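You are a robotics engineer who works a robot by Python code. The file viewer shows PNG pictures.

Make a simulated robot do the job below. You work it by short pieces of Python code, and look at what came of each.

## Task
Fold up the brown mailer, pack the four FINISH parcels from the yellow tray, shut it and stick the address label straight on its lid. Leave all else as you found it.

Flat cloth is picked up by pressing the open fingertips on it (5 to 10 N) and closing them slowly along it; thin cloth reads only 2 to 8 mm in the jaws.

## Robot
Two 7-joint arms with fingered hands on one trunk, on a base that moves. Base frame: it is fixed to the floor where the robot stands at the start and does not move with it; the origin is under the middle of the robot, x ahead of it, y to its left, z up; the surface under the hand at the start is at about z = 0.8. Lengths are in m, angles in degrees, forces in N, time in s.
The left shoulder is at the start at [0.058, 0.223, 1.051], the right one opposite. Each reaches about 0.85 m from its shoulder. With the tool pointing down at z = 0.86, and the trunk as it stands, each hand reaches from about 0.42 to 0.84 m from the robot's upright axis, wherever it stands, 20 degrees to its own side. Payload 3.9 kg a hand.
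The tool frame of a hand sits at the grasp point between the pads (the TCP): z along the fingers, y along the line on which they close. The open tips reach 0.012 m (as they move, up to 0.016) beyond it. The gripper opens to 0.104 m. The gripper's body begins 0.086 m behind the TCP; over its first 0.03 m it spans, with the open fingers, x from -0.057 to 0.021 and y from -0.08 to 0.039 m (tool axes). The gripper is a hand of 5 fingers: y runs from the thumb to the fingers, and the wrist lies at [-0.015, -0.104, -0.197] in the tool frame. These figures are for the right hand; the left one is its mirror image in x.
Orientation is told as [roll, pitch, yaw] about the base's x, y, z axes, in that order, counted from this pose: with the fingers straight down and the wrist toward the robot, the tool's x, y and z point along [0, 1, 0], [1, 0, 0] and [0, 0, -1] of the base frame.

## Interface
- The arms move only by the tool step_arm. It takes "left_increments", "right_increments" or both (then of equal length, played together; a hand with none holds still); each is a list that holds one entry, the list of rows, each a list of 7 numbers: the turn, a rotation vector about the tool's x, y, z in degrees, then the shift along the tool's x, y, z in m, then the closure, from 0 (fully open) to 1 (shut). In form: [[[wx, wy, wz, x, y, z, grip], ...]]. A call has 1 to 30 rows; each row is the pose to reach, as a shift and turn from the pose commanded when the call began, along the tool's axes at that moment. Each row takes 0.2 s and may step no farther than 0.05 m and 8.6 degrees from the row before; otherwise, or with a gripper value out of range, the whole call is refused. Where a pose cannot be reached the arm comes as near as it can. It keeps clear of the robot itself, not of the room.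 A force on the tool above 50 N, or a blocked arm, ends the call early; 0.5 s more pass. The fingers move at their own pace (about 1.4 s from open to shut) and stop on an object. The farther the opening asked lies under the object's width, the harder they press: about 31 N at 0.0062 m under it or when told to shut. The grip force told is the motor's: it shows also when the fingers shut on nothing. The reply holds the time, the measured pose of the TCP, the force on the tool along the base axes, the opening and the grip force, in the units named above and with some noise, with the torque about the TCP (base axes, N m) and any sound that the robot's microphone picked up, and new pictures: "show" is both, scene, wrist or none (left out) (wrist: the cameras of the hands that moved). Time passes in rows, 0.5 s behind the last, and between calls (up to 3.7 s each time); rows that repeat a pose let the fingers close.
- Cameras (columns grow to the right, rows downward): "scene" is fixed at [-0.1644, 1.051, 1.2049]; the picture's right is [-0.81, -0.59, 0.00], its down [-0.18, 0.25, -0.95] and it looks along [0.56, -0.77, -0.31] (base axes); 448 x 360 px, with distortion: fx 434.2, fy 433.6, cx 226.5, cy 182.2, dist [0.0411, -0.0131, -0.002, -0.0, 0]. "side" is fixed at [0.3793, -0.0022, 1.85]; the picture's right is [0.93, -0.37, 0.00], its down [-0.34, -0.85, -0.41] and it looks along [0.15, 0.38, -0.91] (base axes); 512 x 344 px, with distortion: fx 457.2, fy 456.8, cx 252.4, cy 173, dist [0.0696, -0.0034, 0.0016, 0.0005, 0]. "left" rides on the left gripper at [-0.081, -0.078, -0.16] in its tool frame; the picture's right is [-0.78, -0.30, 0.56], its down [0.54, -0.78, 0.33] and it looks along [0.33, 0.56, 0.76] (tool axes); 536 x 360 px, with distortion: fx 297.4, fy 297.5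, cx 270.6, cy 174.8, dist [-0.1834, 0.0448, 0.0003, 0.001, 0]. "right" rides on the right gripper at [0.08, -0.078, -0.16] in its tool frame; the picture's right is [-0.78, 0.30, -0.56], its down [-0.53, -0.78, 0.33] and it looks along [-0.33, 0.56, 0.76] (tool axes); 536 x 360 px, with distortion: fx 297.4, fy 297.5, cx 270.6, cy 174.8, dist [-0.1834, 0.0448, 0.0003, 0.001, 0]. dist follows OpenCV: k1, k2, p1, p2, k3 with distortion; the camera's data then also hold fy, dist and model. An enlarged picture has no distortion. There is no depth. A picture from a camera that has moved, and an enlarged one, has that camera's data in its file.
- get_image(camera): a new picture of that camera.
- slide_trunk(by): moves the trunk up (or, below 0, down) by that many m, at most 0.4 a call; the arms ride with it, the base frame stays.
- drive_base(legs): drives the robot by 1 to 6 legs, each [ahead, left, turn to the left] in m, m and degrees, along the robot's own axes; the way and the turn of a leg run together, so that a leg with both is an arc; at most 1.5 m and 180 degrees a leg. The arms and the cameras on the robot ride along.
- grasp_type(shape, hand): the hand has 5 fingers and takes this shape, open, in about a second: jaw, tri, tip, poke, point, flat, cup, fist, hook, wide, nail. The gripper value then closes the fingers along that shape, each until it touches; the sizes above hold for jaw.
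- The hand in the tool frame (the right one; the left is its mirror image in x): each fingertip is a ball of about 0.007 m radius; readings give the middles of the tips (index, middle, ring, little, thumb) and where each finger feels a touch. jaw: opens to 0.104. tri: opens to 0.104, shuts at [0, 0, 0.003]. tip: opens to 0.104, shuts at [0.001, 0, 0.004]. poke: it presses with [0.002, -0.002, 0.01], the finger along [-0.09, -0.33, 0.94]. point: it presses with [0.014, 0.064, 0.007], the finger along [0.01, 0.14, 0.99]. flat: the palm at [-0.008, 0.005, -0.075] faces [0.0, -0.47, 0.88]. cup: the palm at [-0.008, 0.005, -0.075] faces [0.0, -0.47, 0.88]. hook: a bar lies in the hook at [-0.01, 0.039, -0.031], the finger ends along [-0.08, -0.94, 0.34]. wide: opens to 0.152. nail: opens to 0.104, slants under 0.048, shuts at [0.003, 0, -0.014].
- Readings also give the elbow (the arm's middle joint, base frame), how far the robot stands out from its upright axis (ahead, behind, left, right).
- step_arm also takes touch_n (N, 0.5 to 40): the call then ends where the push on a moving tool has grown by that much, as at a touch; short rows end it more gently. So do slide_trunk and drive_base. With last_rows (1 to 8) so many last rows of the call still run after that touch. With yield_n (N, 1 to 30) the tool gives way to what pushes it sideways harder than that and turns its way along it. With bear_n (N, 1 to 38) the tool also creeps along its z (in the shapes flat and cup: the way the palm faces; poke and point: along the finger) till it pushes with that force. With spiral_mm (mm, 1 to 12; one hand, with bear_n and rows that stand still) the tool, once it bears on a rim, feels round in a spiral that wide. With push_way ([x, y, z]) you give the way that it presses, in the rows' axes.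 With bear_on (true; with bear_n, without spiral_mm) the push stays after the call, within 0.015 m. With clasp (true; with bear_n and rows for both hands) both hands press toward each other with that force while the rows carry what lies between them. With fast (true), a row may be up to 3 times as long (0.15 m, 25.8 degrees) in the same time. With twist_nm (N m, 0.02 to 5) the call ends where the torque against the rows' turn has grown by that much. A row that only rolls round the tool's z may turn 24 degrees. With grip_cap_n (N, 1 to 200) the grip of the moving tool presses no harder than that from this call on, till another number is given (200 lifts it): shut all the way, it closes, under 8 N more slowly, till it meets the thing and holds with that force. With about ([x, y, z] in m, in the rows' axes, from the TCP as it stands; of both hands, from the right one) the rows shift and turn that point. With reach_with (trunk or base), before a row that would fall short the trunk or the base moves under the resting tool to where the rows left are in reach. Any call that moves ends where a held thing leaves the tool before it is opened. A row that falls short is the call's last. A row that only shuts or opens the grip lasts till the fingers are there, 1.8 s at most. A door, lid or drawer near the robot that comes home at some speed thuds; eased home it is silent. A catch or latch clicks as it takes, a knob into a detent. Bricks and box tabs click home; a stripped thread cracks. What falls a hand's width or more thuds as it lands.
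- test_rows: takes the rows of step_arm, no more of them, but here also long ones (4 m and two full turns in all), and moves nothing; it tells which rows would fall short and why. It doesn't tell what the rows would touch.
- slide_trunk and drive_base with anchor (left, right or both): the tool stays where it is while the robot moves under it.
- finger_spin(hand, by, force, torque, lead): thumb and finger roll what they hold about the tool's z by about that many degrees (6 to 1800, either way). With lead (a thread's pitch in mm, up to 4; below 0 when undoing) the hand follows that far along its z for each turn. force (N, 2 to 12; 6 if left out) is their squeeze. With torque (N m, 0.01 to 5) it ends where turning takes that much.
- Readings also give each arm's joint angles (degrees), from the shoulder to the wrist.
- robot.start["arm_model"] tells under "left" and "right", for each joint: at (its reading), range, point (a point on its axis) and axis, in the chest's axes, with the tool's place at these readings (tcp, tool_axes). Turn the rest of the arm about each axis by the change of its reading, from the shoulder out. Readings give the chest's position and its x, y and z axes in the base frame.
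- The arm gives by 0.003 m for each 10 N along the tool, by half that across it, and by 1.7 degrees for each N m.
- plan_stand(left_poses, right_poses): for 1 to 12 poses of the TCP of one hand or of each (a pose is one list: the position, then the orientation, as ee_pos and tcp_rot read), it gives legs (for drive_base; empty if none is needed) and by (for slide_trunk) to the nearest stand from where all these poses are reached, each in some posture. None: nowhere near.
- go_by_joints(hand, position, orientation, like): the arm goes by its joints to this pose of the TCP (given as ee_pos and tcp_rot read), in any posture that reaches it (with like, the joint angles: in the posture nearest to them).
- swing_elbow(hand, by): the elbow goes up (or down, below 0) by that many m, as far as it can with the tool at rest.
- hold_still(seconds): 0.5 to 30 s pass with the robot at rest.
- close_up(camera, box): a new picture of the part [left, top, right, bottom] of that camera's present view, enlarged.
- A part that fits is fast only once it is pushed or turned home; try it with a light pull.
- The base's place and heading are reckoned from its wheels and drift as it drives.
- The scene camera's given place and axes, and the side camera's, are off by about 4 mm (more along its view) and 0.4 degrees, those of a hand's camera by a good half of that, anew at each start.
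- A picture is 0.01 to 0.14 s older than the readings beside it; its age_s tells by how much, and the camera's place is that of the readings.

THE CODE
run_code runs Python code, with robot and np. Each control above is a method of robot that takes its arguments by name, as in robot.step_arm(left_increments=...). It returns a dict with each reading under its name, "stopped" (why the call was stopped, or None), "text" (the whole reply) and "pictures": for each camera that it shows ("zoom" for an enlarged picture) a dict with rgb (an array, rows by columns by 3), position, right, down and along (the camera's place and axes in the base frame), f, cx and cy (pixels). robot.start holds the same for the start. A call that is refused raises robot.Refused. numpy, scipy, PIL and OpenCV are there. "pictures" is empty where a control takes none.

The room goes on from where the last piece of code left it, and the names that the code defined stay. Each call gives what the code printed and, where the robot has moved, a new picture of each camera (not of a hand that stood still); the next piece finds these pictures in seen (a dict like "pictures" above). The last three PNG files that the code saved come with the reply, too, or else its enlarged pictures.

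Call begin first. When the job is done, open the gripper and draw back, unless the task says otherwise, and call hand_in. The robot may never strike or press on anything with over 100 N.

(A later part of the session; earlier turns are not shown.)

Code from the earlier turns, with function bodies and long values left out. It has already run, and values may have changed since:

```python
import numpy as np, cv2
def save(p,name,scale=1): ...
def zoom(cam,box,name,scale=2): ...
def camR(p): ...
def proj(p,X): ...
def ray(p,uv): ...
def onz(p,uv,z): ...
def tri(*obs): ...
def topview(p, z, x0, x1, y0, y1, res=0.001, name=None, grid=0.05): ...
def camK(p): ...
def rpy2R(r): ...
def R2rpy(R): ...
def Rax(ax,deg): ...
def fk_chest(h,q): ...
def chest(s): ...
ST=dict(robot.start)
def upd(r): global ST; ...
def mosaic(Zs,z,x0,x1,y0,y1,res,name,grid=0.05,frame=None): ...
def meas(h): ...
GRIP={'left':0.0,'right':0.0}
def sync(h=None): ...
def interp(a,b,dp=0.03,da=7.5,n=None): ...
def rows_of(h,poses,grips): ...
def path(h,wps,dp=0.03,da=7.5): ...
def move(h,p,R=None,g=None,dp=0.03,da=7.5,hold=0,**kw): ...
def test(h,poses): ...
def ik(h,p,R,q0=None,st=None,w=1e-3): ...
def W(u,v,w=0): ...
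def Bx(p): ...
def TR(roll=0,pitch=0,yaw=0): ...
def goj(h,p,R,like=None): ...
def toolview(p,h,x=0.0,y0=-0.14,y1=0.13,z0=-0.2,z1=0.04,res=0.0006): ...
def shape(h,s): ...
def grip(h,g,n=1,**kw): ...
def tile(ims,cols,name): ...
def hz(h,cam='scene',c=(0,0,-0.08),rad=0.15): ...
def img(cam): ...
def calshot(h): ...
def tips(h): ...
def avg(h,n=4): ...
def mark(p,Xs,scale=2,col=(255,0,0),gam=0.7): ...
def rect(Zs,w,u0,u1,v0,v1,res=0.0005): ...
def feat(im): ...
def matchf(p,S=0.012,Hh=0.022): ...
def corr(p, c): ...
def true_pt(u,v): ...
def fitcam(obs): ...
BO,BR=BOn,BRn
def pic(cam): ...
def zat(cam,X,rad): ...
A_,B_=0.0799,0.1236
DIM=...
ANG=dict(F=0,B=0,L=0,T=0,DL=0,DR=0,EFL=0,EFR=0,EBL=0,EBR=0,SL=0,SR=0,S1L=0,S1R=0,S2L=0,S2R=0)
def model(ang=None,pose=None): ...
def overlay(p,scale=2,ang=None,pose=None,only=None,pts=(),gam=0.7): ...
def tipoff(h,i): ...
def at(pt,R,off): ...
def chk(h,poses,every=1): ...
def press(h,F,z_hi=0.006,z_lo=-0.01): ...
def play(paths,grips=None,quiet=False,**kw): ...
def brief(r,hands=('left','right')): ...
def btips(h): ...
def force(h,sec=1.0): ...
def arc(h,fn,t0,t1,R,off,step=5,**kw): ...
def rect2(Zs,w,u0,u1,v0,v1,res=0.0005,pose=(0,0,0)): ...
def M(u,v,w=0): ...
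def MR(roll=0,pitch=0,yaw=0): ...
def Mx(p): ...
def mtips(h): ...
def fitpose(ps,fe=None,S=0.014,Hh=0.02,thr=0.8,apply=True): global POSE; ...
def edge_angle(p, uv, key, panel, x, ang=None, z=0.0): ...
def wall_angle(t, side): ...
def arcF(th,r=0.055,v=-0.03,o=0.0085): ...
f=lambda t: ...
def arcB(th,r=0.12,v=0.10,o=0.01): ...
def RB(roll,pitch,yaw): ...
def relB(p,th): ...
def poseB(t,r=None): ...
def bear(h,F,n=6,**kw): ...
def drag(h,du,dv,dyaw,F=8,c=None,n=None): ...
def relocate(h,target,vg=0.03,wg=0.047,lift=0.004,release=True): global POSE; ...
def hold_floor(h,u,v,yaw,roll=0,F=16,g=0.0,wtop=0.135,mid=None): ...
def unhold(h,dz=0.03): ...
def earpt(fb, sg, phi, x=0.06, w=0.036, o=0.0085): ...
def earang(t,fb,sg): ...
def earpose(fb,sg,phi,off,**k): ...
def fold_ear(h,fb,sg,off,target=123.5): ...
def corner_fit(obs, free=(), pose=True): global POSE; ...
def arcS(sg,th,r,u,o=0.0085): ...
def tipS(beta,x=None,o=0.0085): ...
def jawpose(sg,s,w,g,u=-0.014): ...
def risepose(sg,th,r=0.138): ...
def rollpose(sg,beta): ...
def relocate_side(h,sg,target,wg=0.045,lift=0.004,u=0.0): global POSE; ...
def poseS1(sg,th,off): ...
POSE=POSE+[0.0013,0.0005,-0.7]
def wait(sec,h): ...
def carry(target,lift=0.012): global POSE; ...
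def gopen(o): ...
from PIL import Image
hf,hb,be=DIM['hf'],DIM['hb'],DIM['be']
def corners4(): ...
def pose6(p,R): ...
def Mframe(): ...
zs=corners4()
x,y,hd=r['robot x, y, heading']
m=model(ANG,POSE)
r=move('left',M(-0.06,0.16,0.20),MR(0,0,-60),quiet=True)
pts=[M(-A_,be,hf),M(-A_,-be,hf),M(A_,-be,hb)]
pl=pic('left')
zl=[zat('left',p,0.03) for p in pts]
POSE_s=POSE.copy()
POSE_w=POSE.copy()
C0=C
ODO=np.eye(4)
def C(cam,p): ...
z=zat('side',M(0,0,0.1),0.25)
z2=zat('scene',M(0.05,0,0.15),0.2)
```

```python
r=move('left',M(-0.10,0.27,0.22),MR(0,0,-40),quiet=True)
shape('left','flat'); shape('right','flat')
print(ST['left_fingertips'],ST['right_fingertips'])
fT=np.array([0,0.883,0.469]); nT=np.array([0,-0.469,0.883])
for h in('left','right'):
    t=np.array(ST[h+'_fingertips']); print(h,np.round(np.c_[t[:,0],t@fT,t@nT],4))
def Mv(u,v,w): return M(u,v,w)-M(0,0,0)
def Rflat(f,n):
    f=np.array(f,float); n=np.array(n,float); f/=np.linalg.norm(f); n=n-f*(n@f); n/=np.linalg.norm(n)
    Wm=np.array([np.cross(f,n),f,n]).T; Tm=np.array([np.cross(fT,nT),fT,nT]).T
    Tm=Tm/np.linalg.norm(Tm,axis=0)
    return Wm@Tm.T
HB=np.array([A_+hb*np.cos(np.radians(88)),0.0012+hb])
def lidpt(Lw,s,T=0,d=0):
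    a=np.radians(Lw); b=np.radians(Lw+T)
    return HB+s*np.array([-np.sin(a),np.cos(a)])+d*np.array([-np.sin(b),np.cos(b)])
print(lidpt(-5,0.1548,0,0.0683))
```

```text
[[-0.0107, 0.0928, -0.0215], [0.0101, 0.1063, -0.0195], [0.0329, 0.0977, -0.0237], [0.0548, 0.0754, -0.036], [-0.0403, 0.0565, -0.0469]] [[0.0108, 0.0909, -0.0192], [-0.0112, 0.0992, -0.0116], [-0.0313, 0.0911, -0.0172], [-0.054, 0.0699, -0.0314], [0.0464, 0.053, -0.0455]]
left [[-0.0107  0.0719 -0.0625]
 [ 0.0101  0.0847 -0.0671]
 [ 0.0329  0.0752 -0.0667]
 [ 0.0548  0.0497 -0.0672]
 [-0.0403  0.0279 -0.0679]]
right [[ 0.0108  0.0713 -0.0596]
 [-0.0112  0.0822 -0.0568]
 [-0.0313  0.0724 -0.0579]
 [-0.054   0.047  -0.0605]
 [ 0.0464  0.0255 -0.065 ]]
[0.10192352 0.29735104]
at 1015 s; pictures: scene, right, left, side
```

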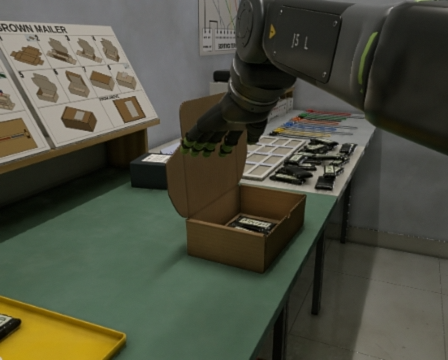

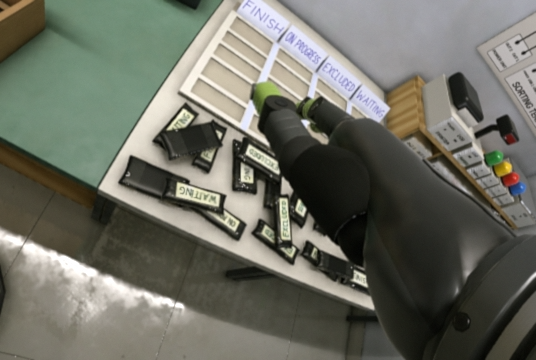

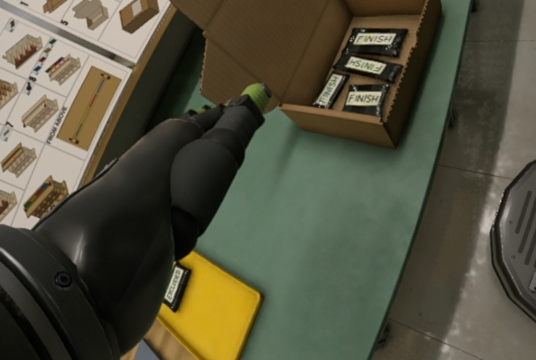

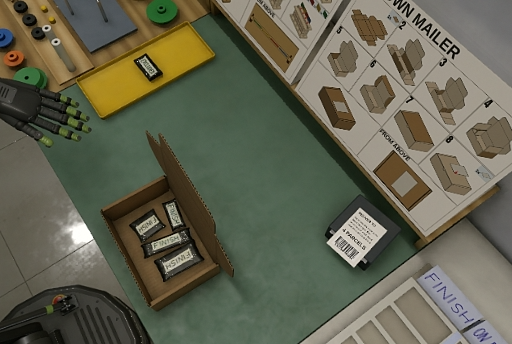

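```python
wait(1.0,'right')
for h in('left','right'):
    t=np.array(ST[h+'_fingertips']); print(h,GRIP[h],np.round(np.c_[t[:,0],t@fT,t@nT],4))
def flatoff(h,fd=0.063): return np.array([(0.011 if h=='left' else -0.011),0,0])+fd*fT+(-0.0605)*nT
def tuckpose(uw,tilt,v=0.0,yaw=0):
    t=np.radians(tilt)
    R=Rflat(Mv(np.cos(t),0,-np.sin(t)),Mv(-np.sin(t),0,-np.cos(t)))
    X=M(uw[0],v,uw[1])
    return (X-R@flatoff('right'),R)
top=lidpt(-5,0.1548,0,0.0683)
P_ab=tuckpose(top+[0,0.03],12)
ps_=path('right',[(P_ab[0]+Mv(-0.1,-0.2,0.02),P_ab[1]),P_ab],0.035,7.5)
sched=[(-5,0),(0,1.5),(5,4),(5,12),(4,20),(3,30),(2,40),(0,50),(-1,60),(-2,70),(-2,80),(-2,90),(-2,97)]
arcA=[tuckpose(lidpt(L_,0.1548,T_,0.0683),12*(1-T_/97)) for L_,T_ in sched]
print(len(ps_),test('right',ps_+arcA)[:300])
chk('right',ps_+arcA,3)
```

```text
['right_mean force: [0.3, -0.02, -0.02]', 'right_opening: 0.0961']
left 0.0 [[-0.0107  0.0719 -0.0625]
 [ 0.0101  0.0847 -0.0671]
 [ 0.0329  0.0748 -0.067 ]
 [ 0.0548  0.0497 -0.0672]
 [-0.0402  0.0278 -0.0688]]
right 0.0 [[ 0.0124  0.0727 -0.0664]
 [-0.0109  0.0848 -0.0665]
 [-0.0334  0.0749 -0.0668]
 [-0.0557  0.05   -0.0673]
 [ 0.0399  0.0284 -0.069 ]]
16 every row is in reach
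right fingertips at the last pose, as now bent (base frame): [[0.321, 0.367, 1.028], [0.336, 0.346, 1.028], [0.329, 0.323, 1.029], [0.309, 0.297, 1.029], [0.272, 0.388, 1.03]]
    [-0.139 -0.462  0.3  ] [ 54. 116. -42. 122.  99. -55.  17.] 0.0 0.0 elb [-0.55 -0.53  0.48] wr [-0.25 -0.48  0.49]
    [-0.108 -0.362  0.301] [ 55.  99. -33. 134.  80. -66.  43.] 0.0 0.0 elb [-0.48 -0.55  0.42] wr [-0.24 -0.38  0.48]
    [-0.076 -0.261  0.301] [ 67.  70. -40. 140.  61. -90.  59.] 0.0 0.0 elb [-0.33 -0.53  0.35] wr [-0.22 -0.28  0.47]
    [-0.042 -0.166  0.298] [  75.   47.  -53.  137.   45. -103.   68.] 0.0 0.0 elb [-0.22 -0.45  0.33] wr [-0.2  -0.18  0.46]
    [-0.001 -0.079  0.29 ] [  78.   29.  -62.  124.   36. -105.   71.] 0.0 0.0 elb [-0.16 -0.37  0.32] wr [-0.15 -0.1   0.45]
    [0.041 0.007 0.281] [  82.   15.  -69.  108.   32. -101.   73.] 0.0 0.0 elb [-0.13 -0.29  0.34] wr [-0.11 -0.01  0.44]
    [-0.003  0.006  0.25 ] [  78.   16.  -72.  117.   28. -106.   79.] 0.0 0.0 elb [-0.14 -0.3   0.32] wr [-0.16 -0.01  0.41]
    [-0.021  0.006  0.236] [  76.   16.  -76.  122.   23. -108.   82.] 0.0 0.0 elb [-0.14 -0.3   0.31] wr [-0.19 -0.01  0.39]
    [-0.028  0.006  0.21 ] [  74.   17.  -81.  124.   15. -107.   85.] 0.0 0.0 elb [-0.15 -0.3   0.29] wr [-0.2  -0.01  0.35]
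    [-0.031  0.006  0.173] [  70.   18.  -89.  124.    5. -105.   89.] 0.0 0.0 elb [-0.16 -0.31  0.27] wr [-0.21 -0.01  0.3 ]
at 1016 s; pictures: scene, side
```

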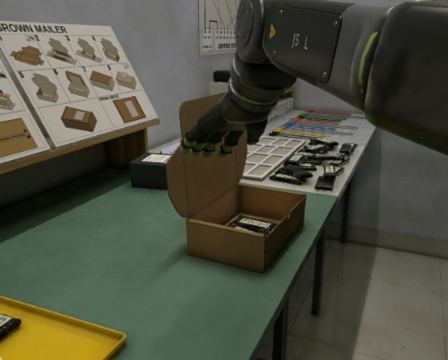

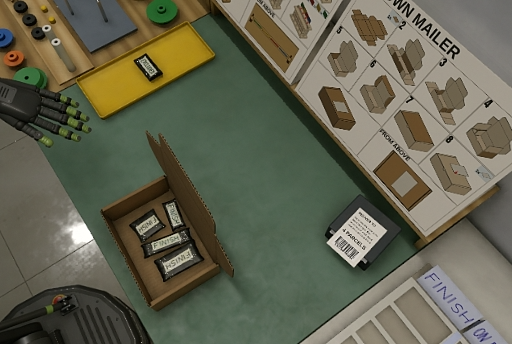

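```python
pL=path('left',[(M(-0.12,0.27,0.40),MR(0,-15,-30))],0.035,7.5)
print(test('left',pL)[:100])
r=play({'left':pL},{'left':0.0},quiet=True)
r=play({'right':ps_},{'right':0.0})
sync()
r=move('right',*tuckpose(top+[0,-0.004],12),dp=0.002,touch_n=2.0)
print(mtips('right'))
def look(name='a.png',c=None,rad=0.16,cams=('scene','side')):
    c=M(0.04,0,0.17) if c is None else c
    zz=[zat(k,c,rad) for k in cams]
    tile([overlay(z_,1.5).resize((768,int(768*z_['rgb'].shape[0]/z_['rgb'].shape[1]))) for z_ in zz],len(zz),name)
    return zz
zz=look()
```

```text
every row is in reach
left fingertips at the last pose, as now bent (base frame): [[0.208, 0.544, 1.
t=1022.8 stop=None
  right: box=[0.0412, 0.0097, 0.2788] rpy=[-0.3, -15.8, 1.3] F=[-0.3, 0.3, 1.2] open=0.0961 gf=0.0 q=[79, 14, -66, 108, 29, -103, 70]
t=1026.3 stop=None
  right: box=[0.039, 0.0096, 0.2484] rpy=[0.4, -16.1, 1.3] F=[-0.3, 0.5, -0.3] open=0.0961 gf=0.1 q=[75, 15, -68, 110, 26, -101, 72]
[[ 0.1111  0.0257  0.2985]
 [ 0.123   0.0024  0.296 ]
 [ 0.1134 -0.0201  0.2982]
 [ 0.0892 -0.0426  0.3036]
 [ 0.068   0.0529  0.3103]]
at 1026 s; pictures: scene, right, left, side, a.png
```

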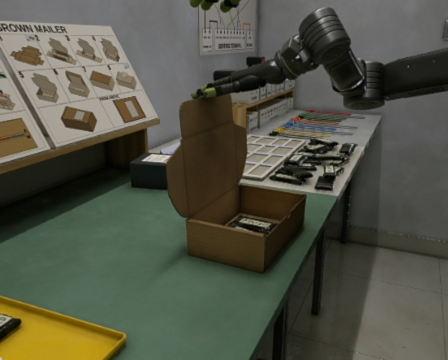

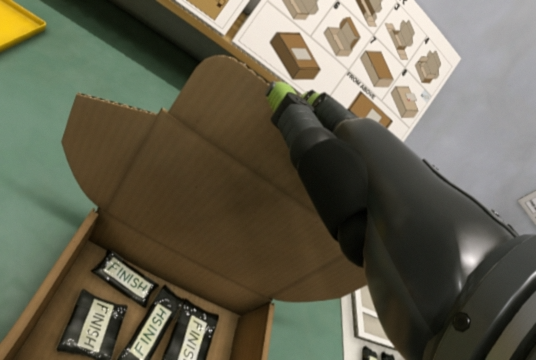

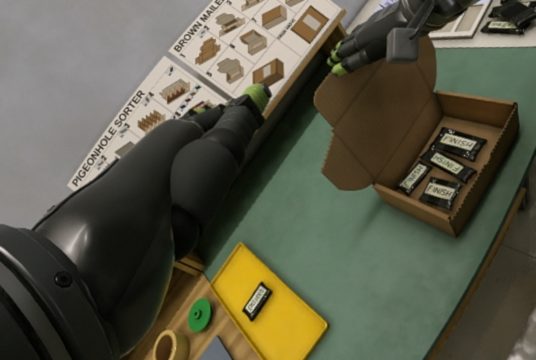

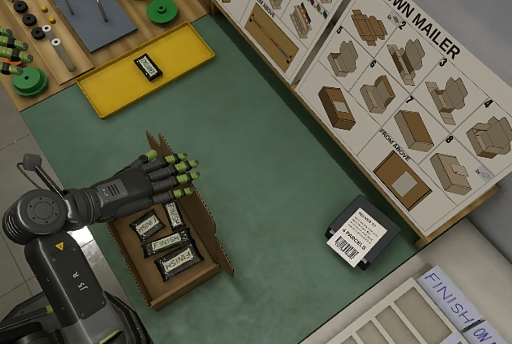

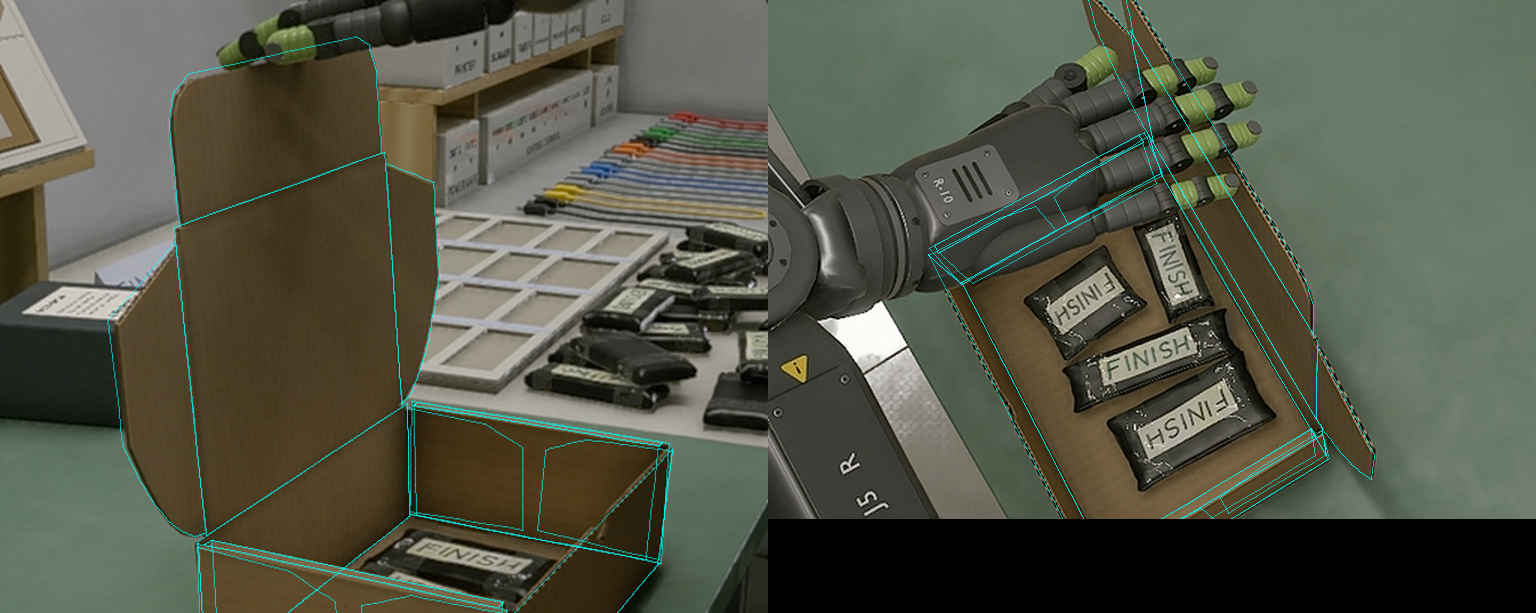

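```python
r=move('right',*tuckpose(top+[0,-0.011],12),dp=0.001,touch_n=2.5)
print(mtips('right')); print(force('right',0.6))
zz=look(c=M(0.08,0,0.26),rad=0.09)
```

```text
# ['right_touch: [[0.0124, 0.0847, -0.0295], -, [-0.0317, 0.0847, -0.0295], -, -]']
t=1028.4 stop=stopped in row 7 (right hand): the force on the tool changed by as muc
  right: box=[0.0391, 0.0082, 0.2434] rpy=[0.3, -16.2, 1.2] F=[-0.0, 0.5, 0.6] open=0.0961 gf=0.1 q=[75, 16, -69, 110, 26, -100, 73]
[[ 0.1123  0.024   0.2945]
 [ 0.1229  0.0009  0.2912]
 [ 0.1144 -0.0207  0.294 ]
 [ 0.0891 -0.044   0.2988]
 [ 0.0681  0.0515  0.3053]]
[ 0.26626724 -0.18894909  1.81      ]
at 1029 s; pictures: scene, right, side, a.png
```

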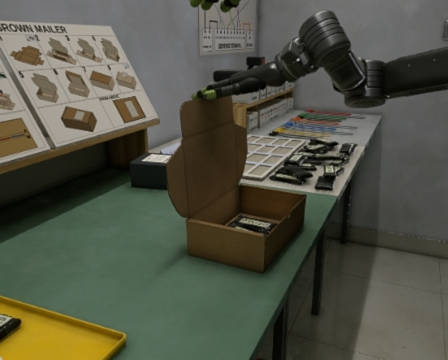

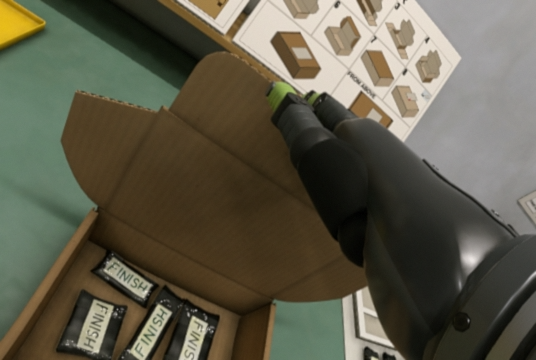

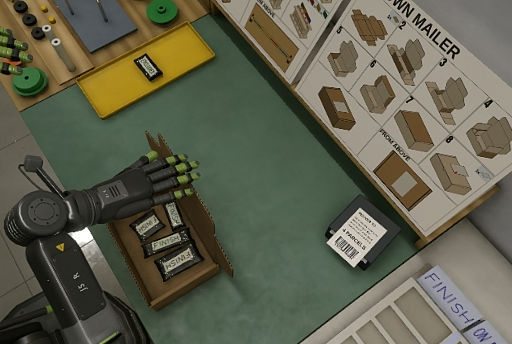

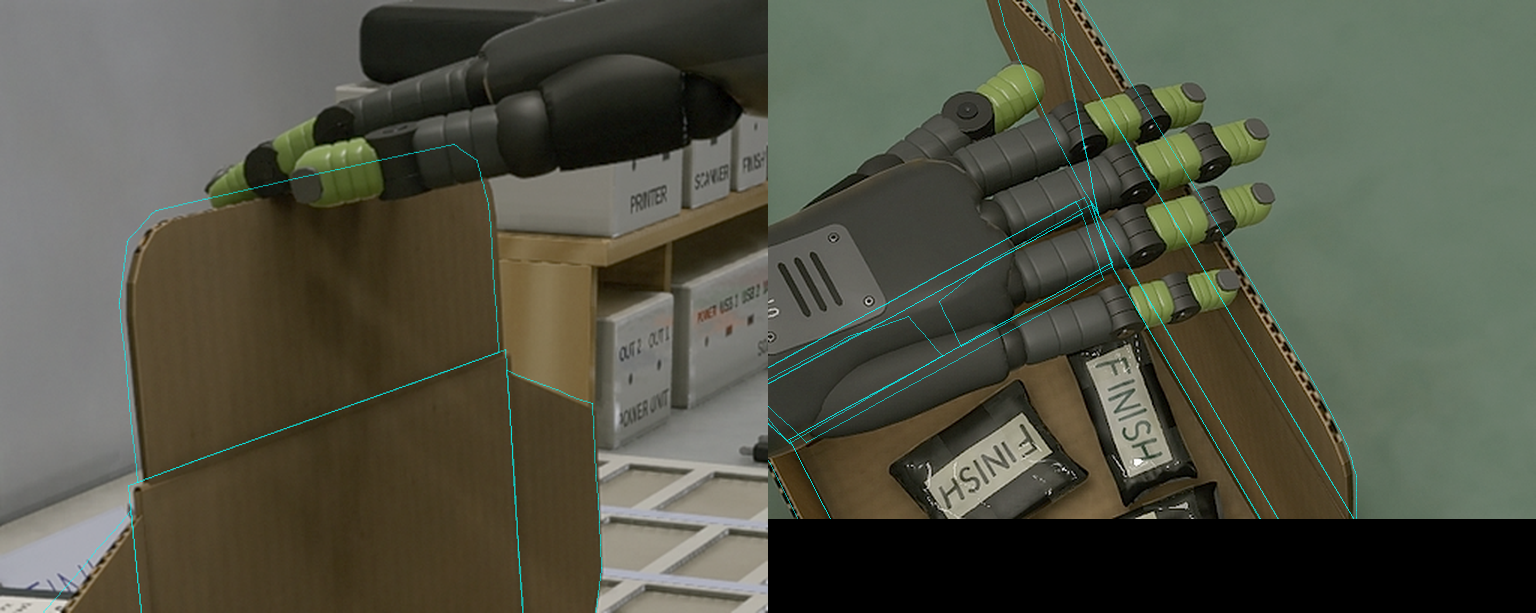

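```python
cR=np.array([-0.011,0.0847,-0.0295])
pm,Rm=meas('right')
X=Mx(pm+Rm@cR); print(X, np.hypot(X[0]-HB[0],X[2]-HB[1]))
Lt=np.hypot(X[0]-HB[0],X[2]-HB[1])-0.1548
L0=-np.degrees(np.arctan2(X[0]-HB[0],X[2]-HB[1])); print(Lt,L0)
def tuckpose(uw,tilt,v=0.0,c=None):
    t=np.radians(tilt)
    R=Rflat(Mv(np.cos(t),0,-np.sin(t)),Mv(-np.sin(t),0,-np.cos(t)))
    return (M(uw[0],v,uw[1])-R@(cR if c is None else c),R)
sync('right')
sched=[(L0,0,0.001),(-1,1,0.0015),(2,2.5,0.002),(5,4,0.002),(6,10,0.0025),(5,17,0.003),(4,24,0.003),(3,30,0.003),(2.5,35,0.003),(2,40,0.003)]
arcA=[tuckpose(lidpt(L_,0.1548,T_,Lt)-[0,pre],12*(1-T_/97)) for L_,T_,pre in sched]
r=play({'right':path('right',arcA,0.004,3)},{'right':0.0})
print(force('right',0.6), Mx(meas('right')[0]+meas('right')[1]@cR))
ANG['L']=2+2; ANG['T']=40
zz=look()
```

```text
[0.09918827 0.00092738 0.29583106] 0.22136259211246487
0.06656259211246487 -4.328997551968592
  !off right 0.0082 2.1
  # ['right_touch: [[0.0116, 0.0845, -0.033], [-0.0102, 0.0839, -0.0314], [-0.0325, 0.0844, -0.0323], -, -]']
t=1034.8 stop=None
  right: box=[-0.024, 0.0062, 0.2266] rpy=[-0.1, -23.0, 1.2] F=[-2.0, -0.5, 12.9] open=0.0001 gf=0.0 q=[72, 17, -76, 124, 15, -108, 81]
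[-1.92539893  0.31135023 13.05      ] [2.96352827e-02 1.29037693e-04 2.86849820e-01]
at 1035 s; pictures: scene, right, side, a.png
```

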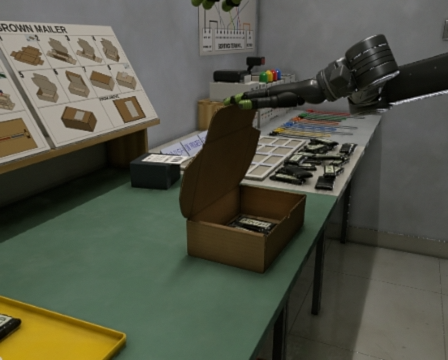

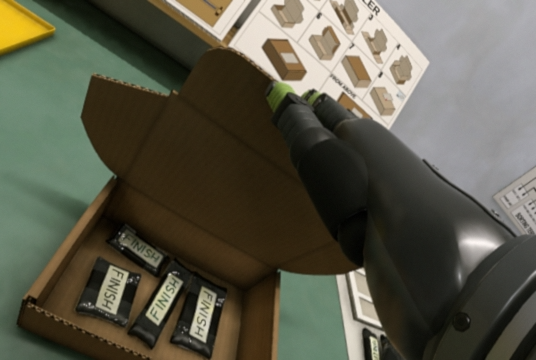

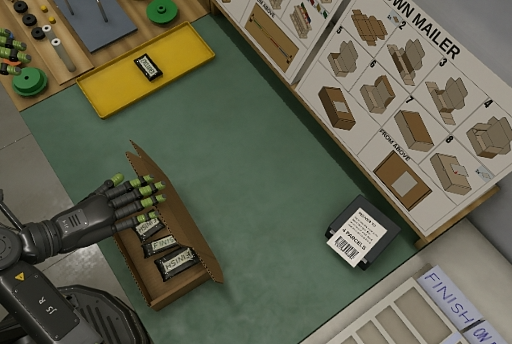

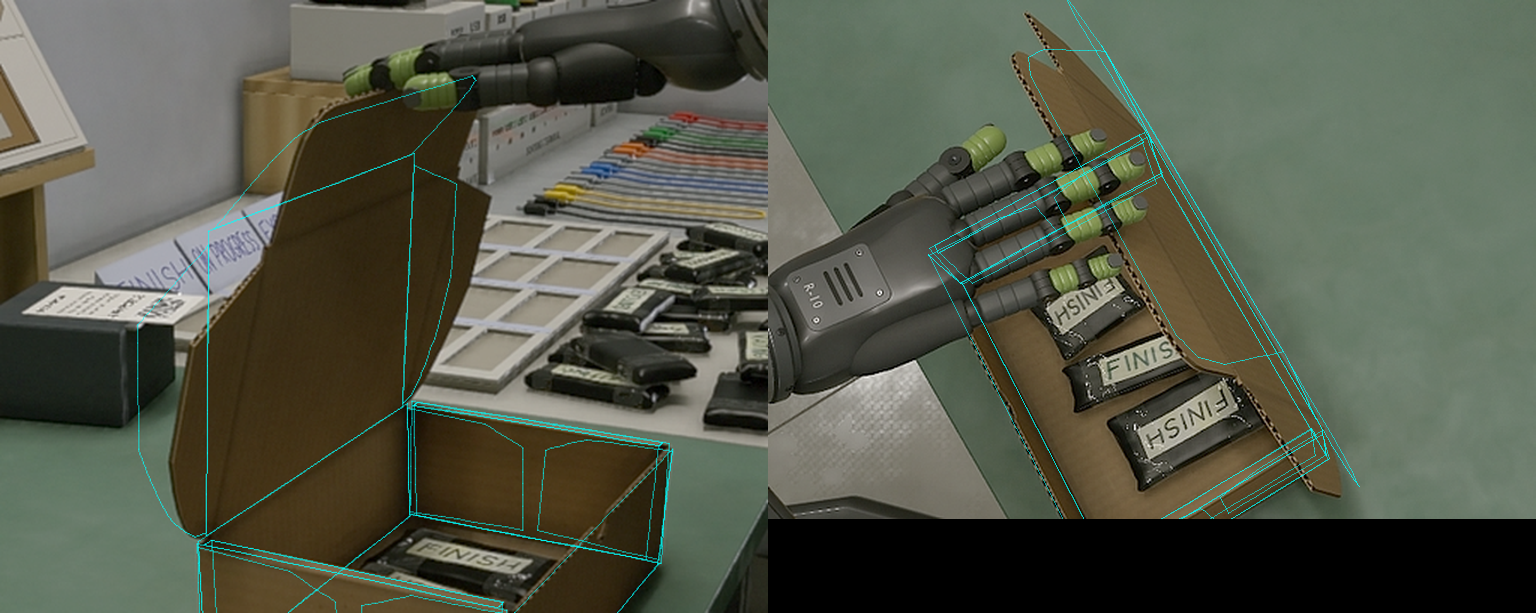

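```python
base_uw=lidpt(2,0.1548,40,Lt)-[0,0.003]
for dz in (0.003,0.006,0.009,0.012):
    r=play({'right':path('right',[tuckpose(base_uw-[0,dz],9)],0.0015,2)},{'right':0.0},quiet=True)
    F=force('right',0.5); X=Mx(meas('right')[0]+meas('right')[1]@cR)
    print(dz,np.round(F,1),np.round(X,4))
    if F[2]<9: break
zz=look()
```

```text
!off right 0.0094 2.5
0.003 [-3.5 -0.7 16.3] [0.0285 0.0005 0.2858]
  !off right 0.0099 2.4
0.006 [-3.   0.3 13.5] [ 0.0268 -0.0008  0.2812]
0.009 [-1.6  0.5  6.9] [0.0299 0.0009 0.2723]
at 1040 s; pictures: scene, right, side, a.png
```

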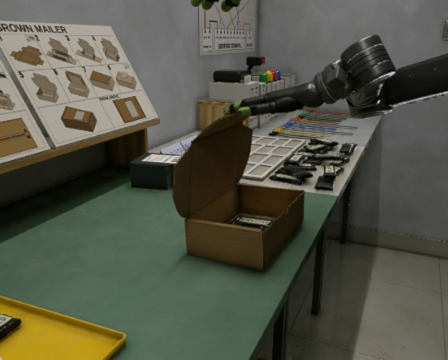

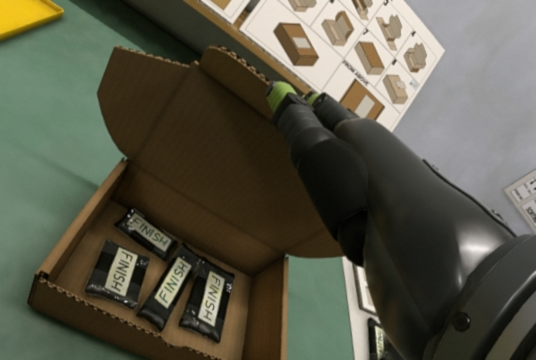

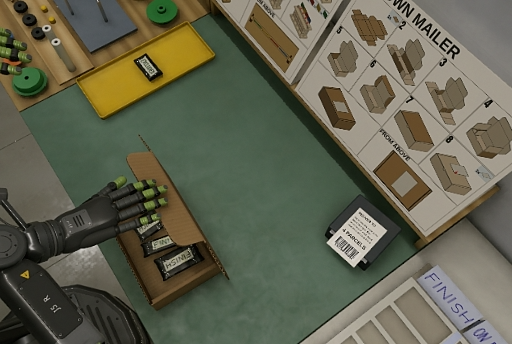

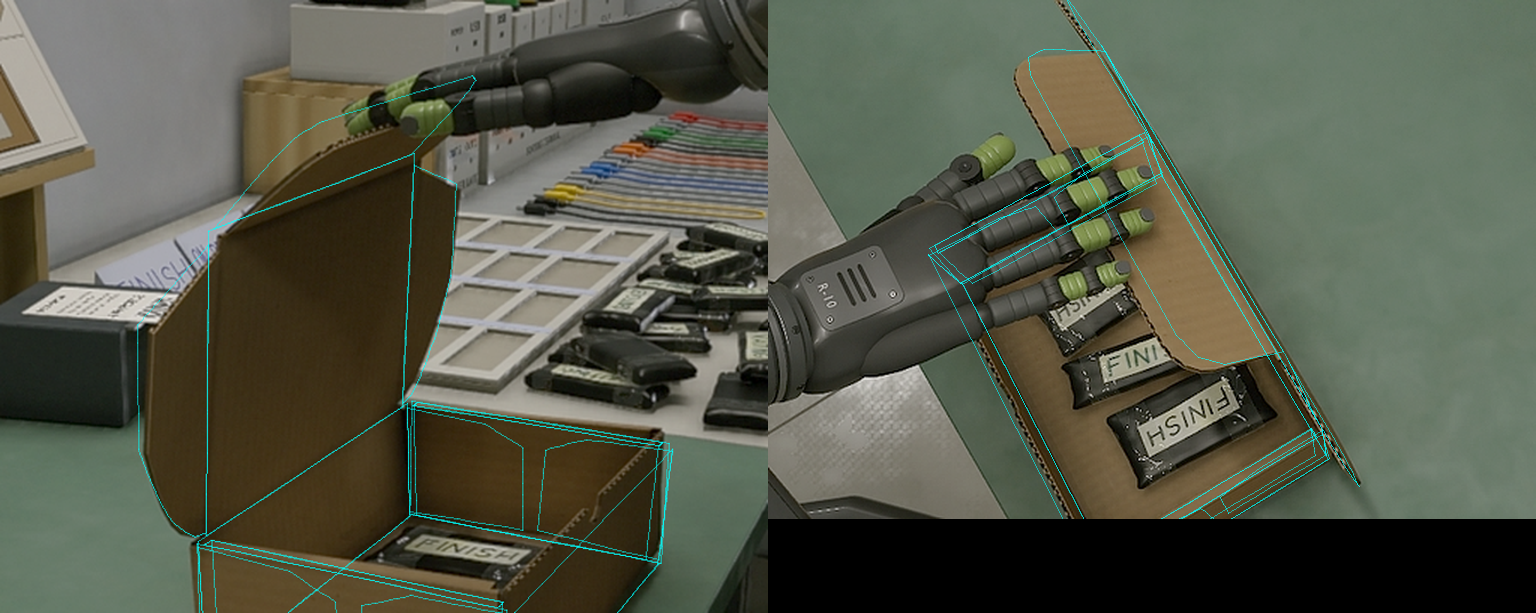

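```python
z1=zat('scene',M(0,0,0.05),0.16); z2=zat('side',M(0,0,0.05),0.16)
overlay(z1,2.2).save('a.png'); overlay(z2,2).save('b.png')
print(force('right',1.5))
```

```text
[-1.61284955  0.30776016  6.11      ]
at 1042 s; pictures: scene, side, a.png, b.png
```

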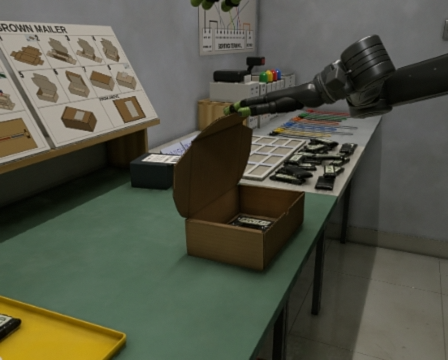

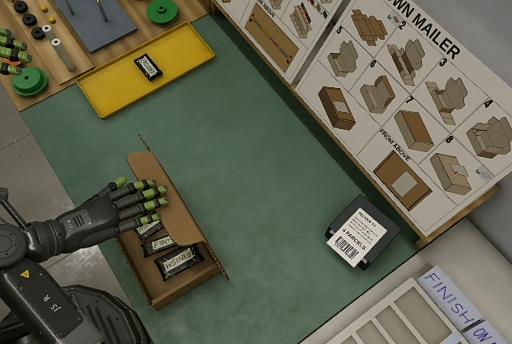

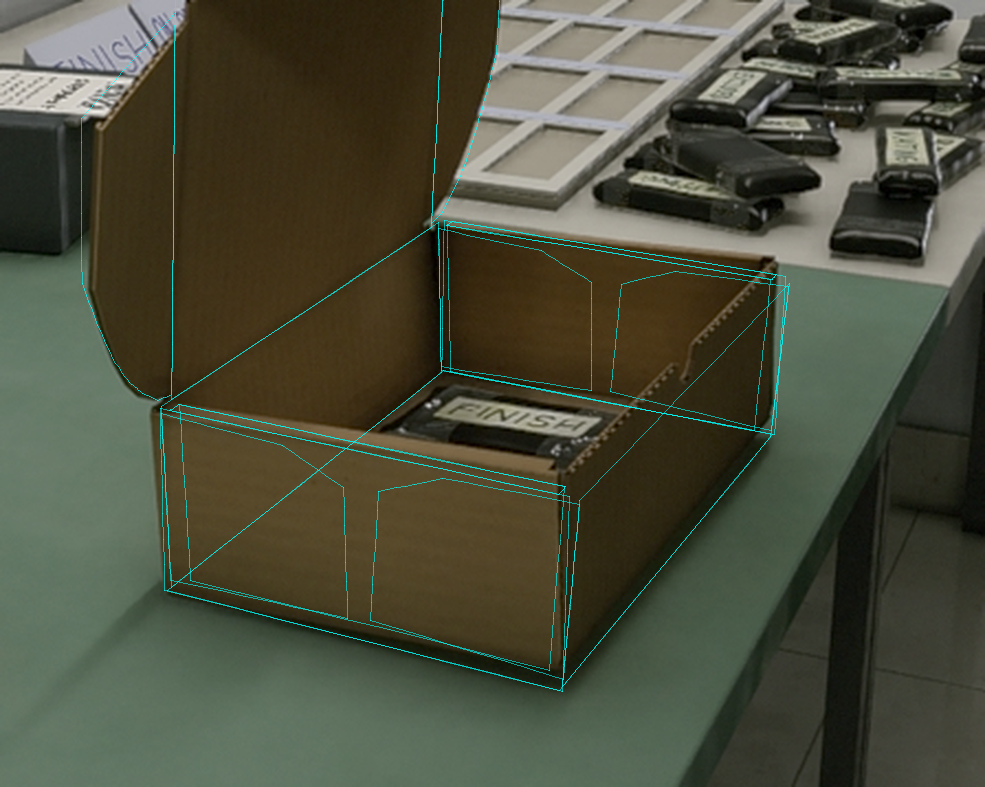

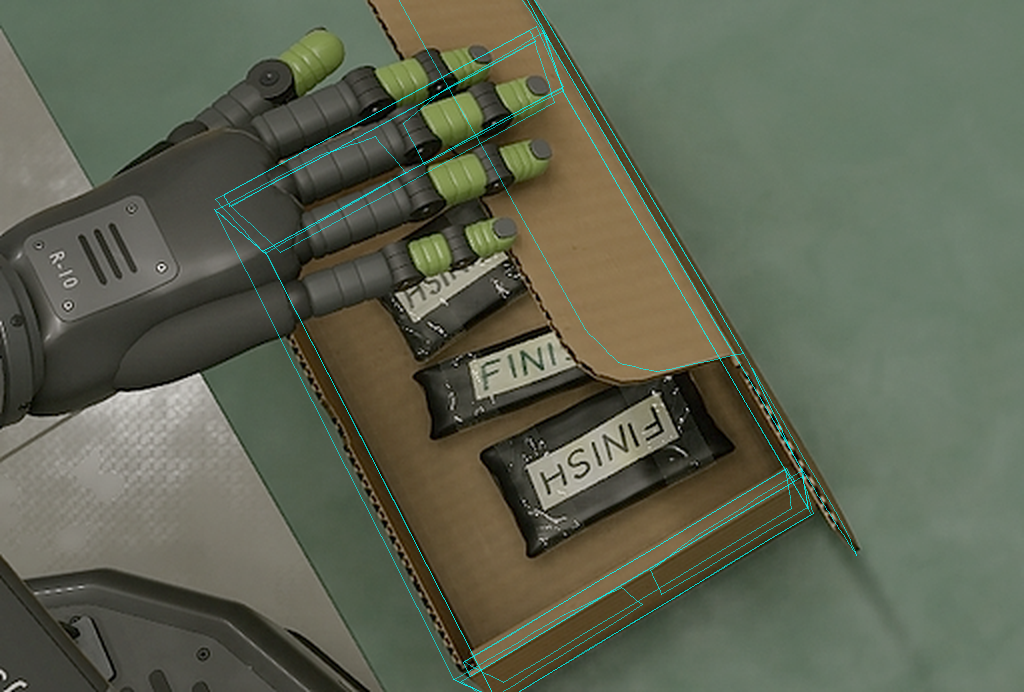

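```python
sched=[(6,45,8),(8,50,7),(8,60,5),(8,70,2),(8,80,-1),(8,88,-4),(8,94,-6)]
for i,(L_,T_,tl) in enumerate(sched):
    r=play({'right':path('right',[tuckpose(lidpt(L_,0.1548,T_,Lt)-[0,0.004],tl)],0.004,2)},{'right':0.0},quiet=True)
    F=force('right',0.5); X=Mx(meas('right')[0]+meas('right')[1]@cR)
    print(L_,T_,np.round(F,1),np.round(X,4))
ANG['L']=10; ANG['T']=94; DIM['tuck']=0.0666
zz=look()
```

```text
6 45 [-0.7 -0.1  3. ] [0.0145 0.0005 0.2699]
8 50 [-1.7  0.3  5. ] [2.100e-03 1.000e-04 2.608e-01]
8 60 [-1.7 -0.3  4.7] [-0.0029  0.0005  0.2512]
8 70 [-1.6 -0.4  4.3] [-0.0059  0.0008  0.2405]
8 80 [-1.4 -0.6  4.5] [-0.008   0.0005  0.2301]
8 88 [-1.7 -0.3  4.9] [-0.008  -0.0005  0.2211]
8 94 [-1.2  0.3  5.3] [-0.0062 -0.0009  0.2138]
at 1055 s; pictures: scene, right, side, a.png
```

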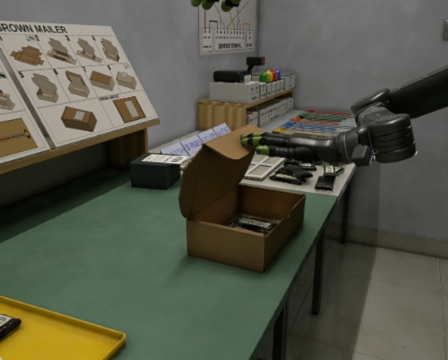

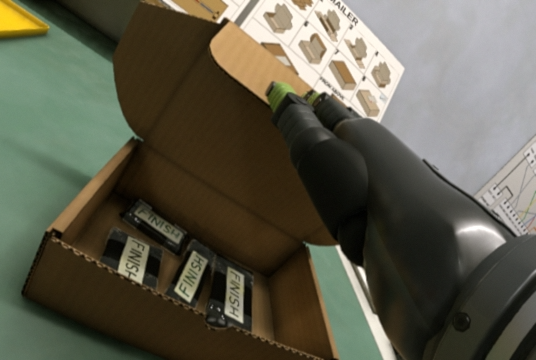

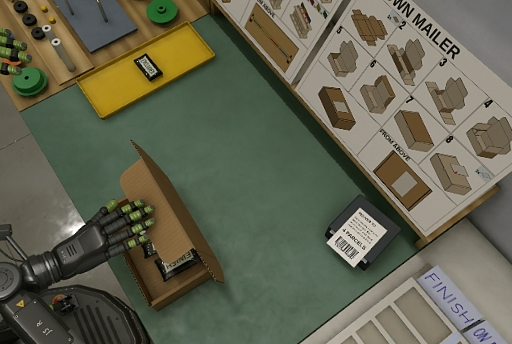

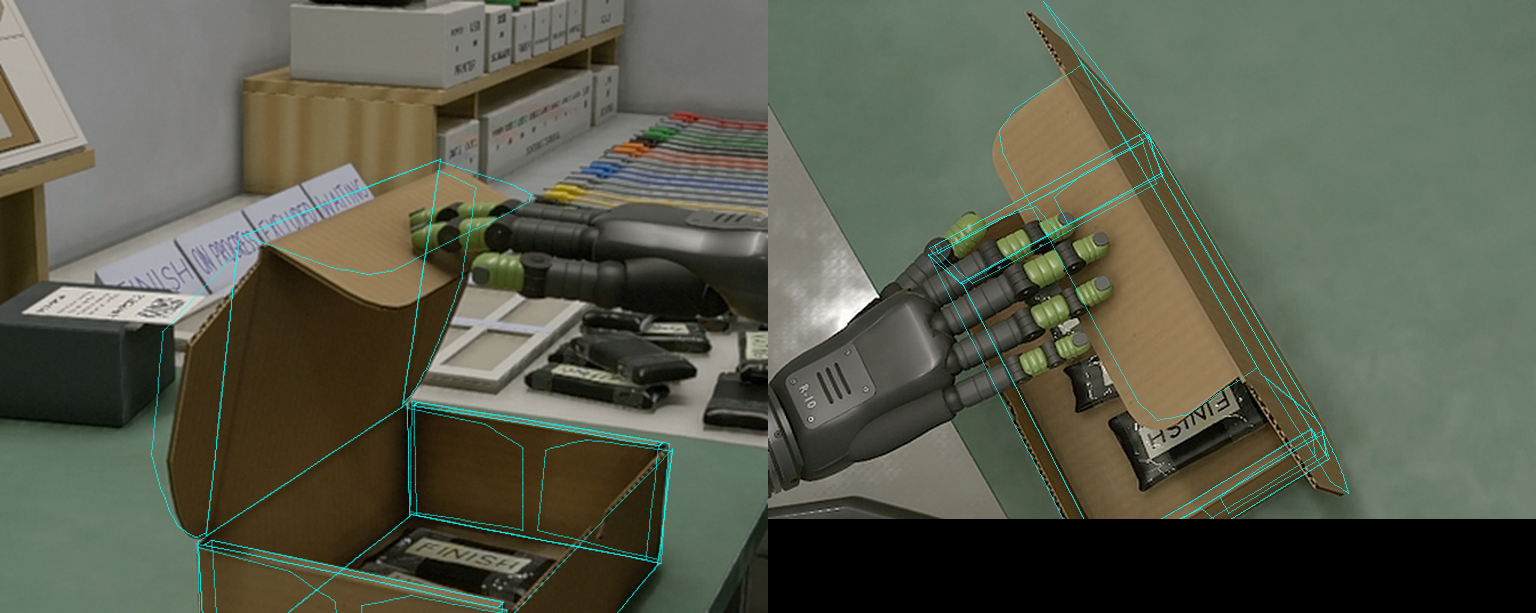

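```python
wps=[tuckpose(lidpt(8,0.1548,T_,Lt),tl) for T_,tl in ((85,-3),(70,0),(55,3))]+[tuckpose(lidpt(8,0.1548,45,Lt)+[-0.005,0.015],5),tuckpose(np.array([-0.05,0.31]),10)]
r=play({'right':path('right',wps,0.008,3)},{'right':0.0},quiet=True)
sync('right')
ANG['L']=6; ANG['T']=72
zz=look()
```

```text
at 1060 s; pictures: scene, right, side, a.png
```

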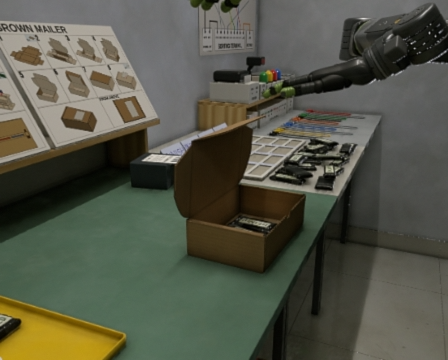

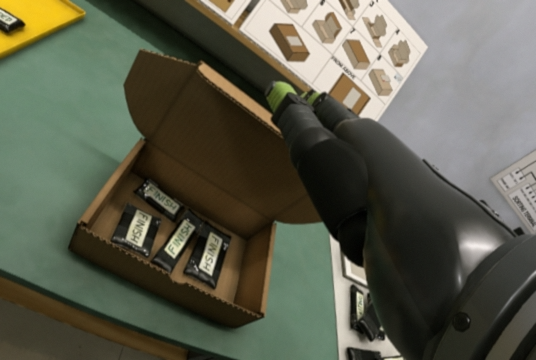

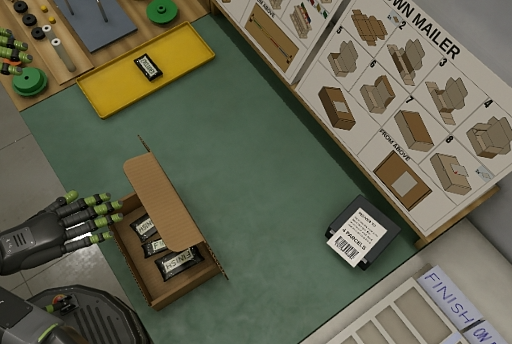

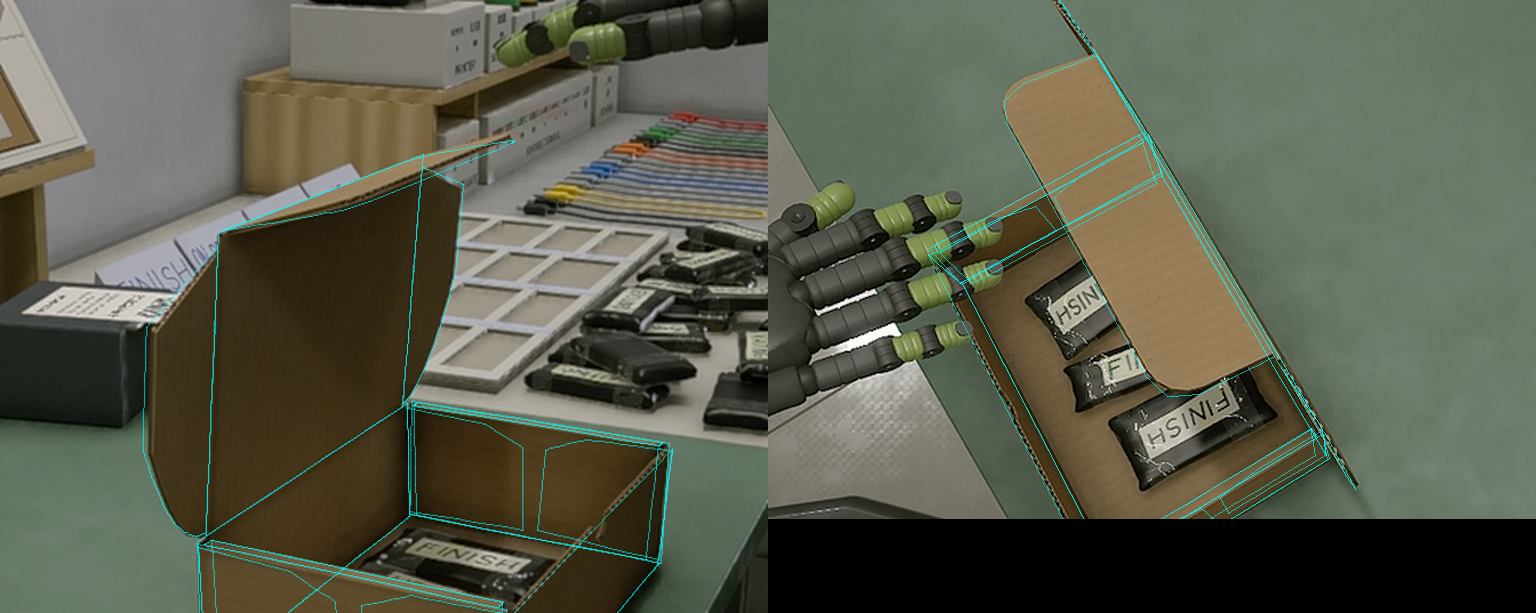

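```python
ANG['L']=6; ANG['T']=69
m=model(ANG,POSE)
Tm,Pm=m['DL']; loc=(np.linalg.inv(Tm)@np.c_[Pm,np.ones(len(Pm))].T).T[:,:3]
print(np.round(loc,4))
print('strip',np.round([Mx(p) for p in m['S1L'][1]],4))
sd=np.c_[-loc[:7,1],loc[:7,0]]
dd=np.linspace(0,0.0643,200); ss=np.interp(dd,sd[:,1],sd[:,0])
def dustpt(sg,Lw,s,th,d,off=0.0):
    a=np.radians(Lw); t=np.radians(th)
    e=d*np.sin(t)-off*np.cos(t); lat=0.1131+d*np.cos(t)+off*np.sin(t)
    uw=HB+s*np.array([-np.sin(a),np.cos(a)])+e*np.array([-np.cos(a),-np.sin(a)])
    return np.array([uw[0],sg*lat,uw[1]])
for Lw in(-5,0,4,8,12,16,20,30):
    best=(1,0)
    for th in range(0,90,2):
        for s_,d_ in zip(ss,dd):
            p=dustpt(1,Lw,s_,th,d_)
            if 0.1141<p[1]<0.1266 and p[0]<0.077: best=min(best,(p[2]-0.0771,th,d_))
    print(Lw,np.round(best,4))
z1=zat('scene',M(0.075,0.12,0.08),0.035); z2=zat('right',M(0.075,-0.12,0.08),0.035); z3=zat('right',M(0.075,0.12,0.08),0.035); z4=zat('side',M(0.075,-0.12,0.08),0.035)
tile([Image.fromarray(((z_['rgb']/255.)**0.6*255).astype('uint8')).resize((600,420)) for z_ in(z1,z2,z3,z4)],2,'a.png')
```

```text
[[ 0.     -0.002   0.    ]
 [ 0.011  -0.004   0.    ]
 [ 0.022  -0.011   0.    ]
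 [ 0.032  -0.019   0.    ]
 [ 0.043  -0.032   0.    ]
 [ 0.054  -0.049   0.    ]
 [ 0.0643 -0.068   0.    ]
 [ 0.0643 -0.126   0.    ]
 [ 0.     -0.148   0.    ]]
strip [[ 0.077   0.1236  0.0756]
 [ 0.077   0.1171  0.0756]
 [-0.077   0.1171  0.0756]
 [-0.077   0.1236  0.0756]]
-5 [1.6e-03 7.2e+01 6.1e-03]
0 [1.1e-03 7.2e+01 5.8e-03]
4 [6.0e-04 7.8e+01 5.5e-03]
8 [2.0e-04 7.8e+01 5.5e-03]
12 [-4.0e-04  8.4e+01  1.1e-02]
16 [-1.2e-03  8.4e+01  1.1e-02]
20 [-2.0e-03  8.4e+01  1.1e-02]
30 [-4.0e-03  8.4e+01  1.1e-02]
at 1060 s; pictures: a.png
```

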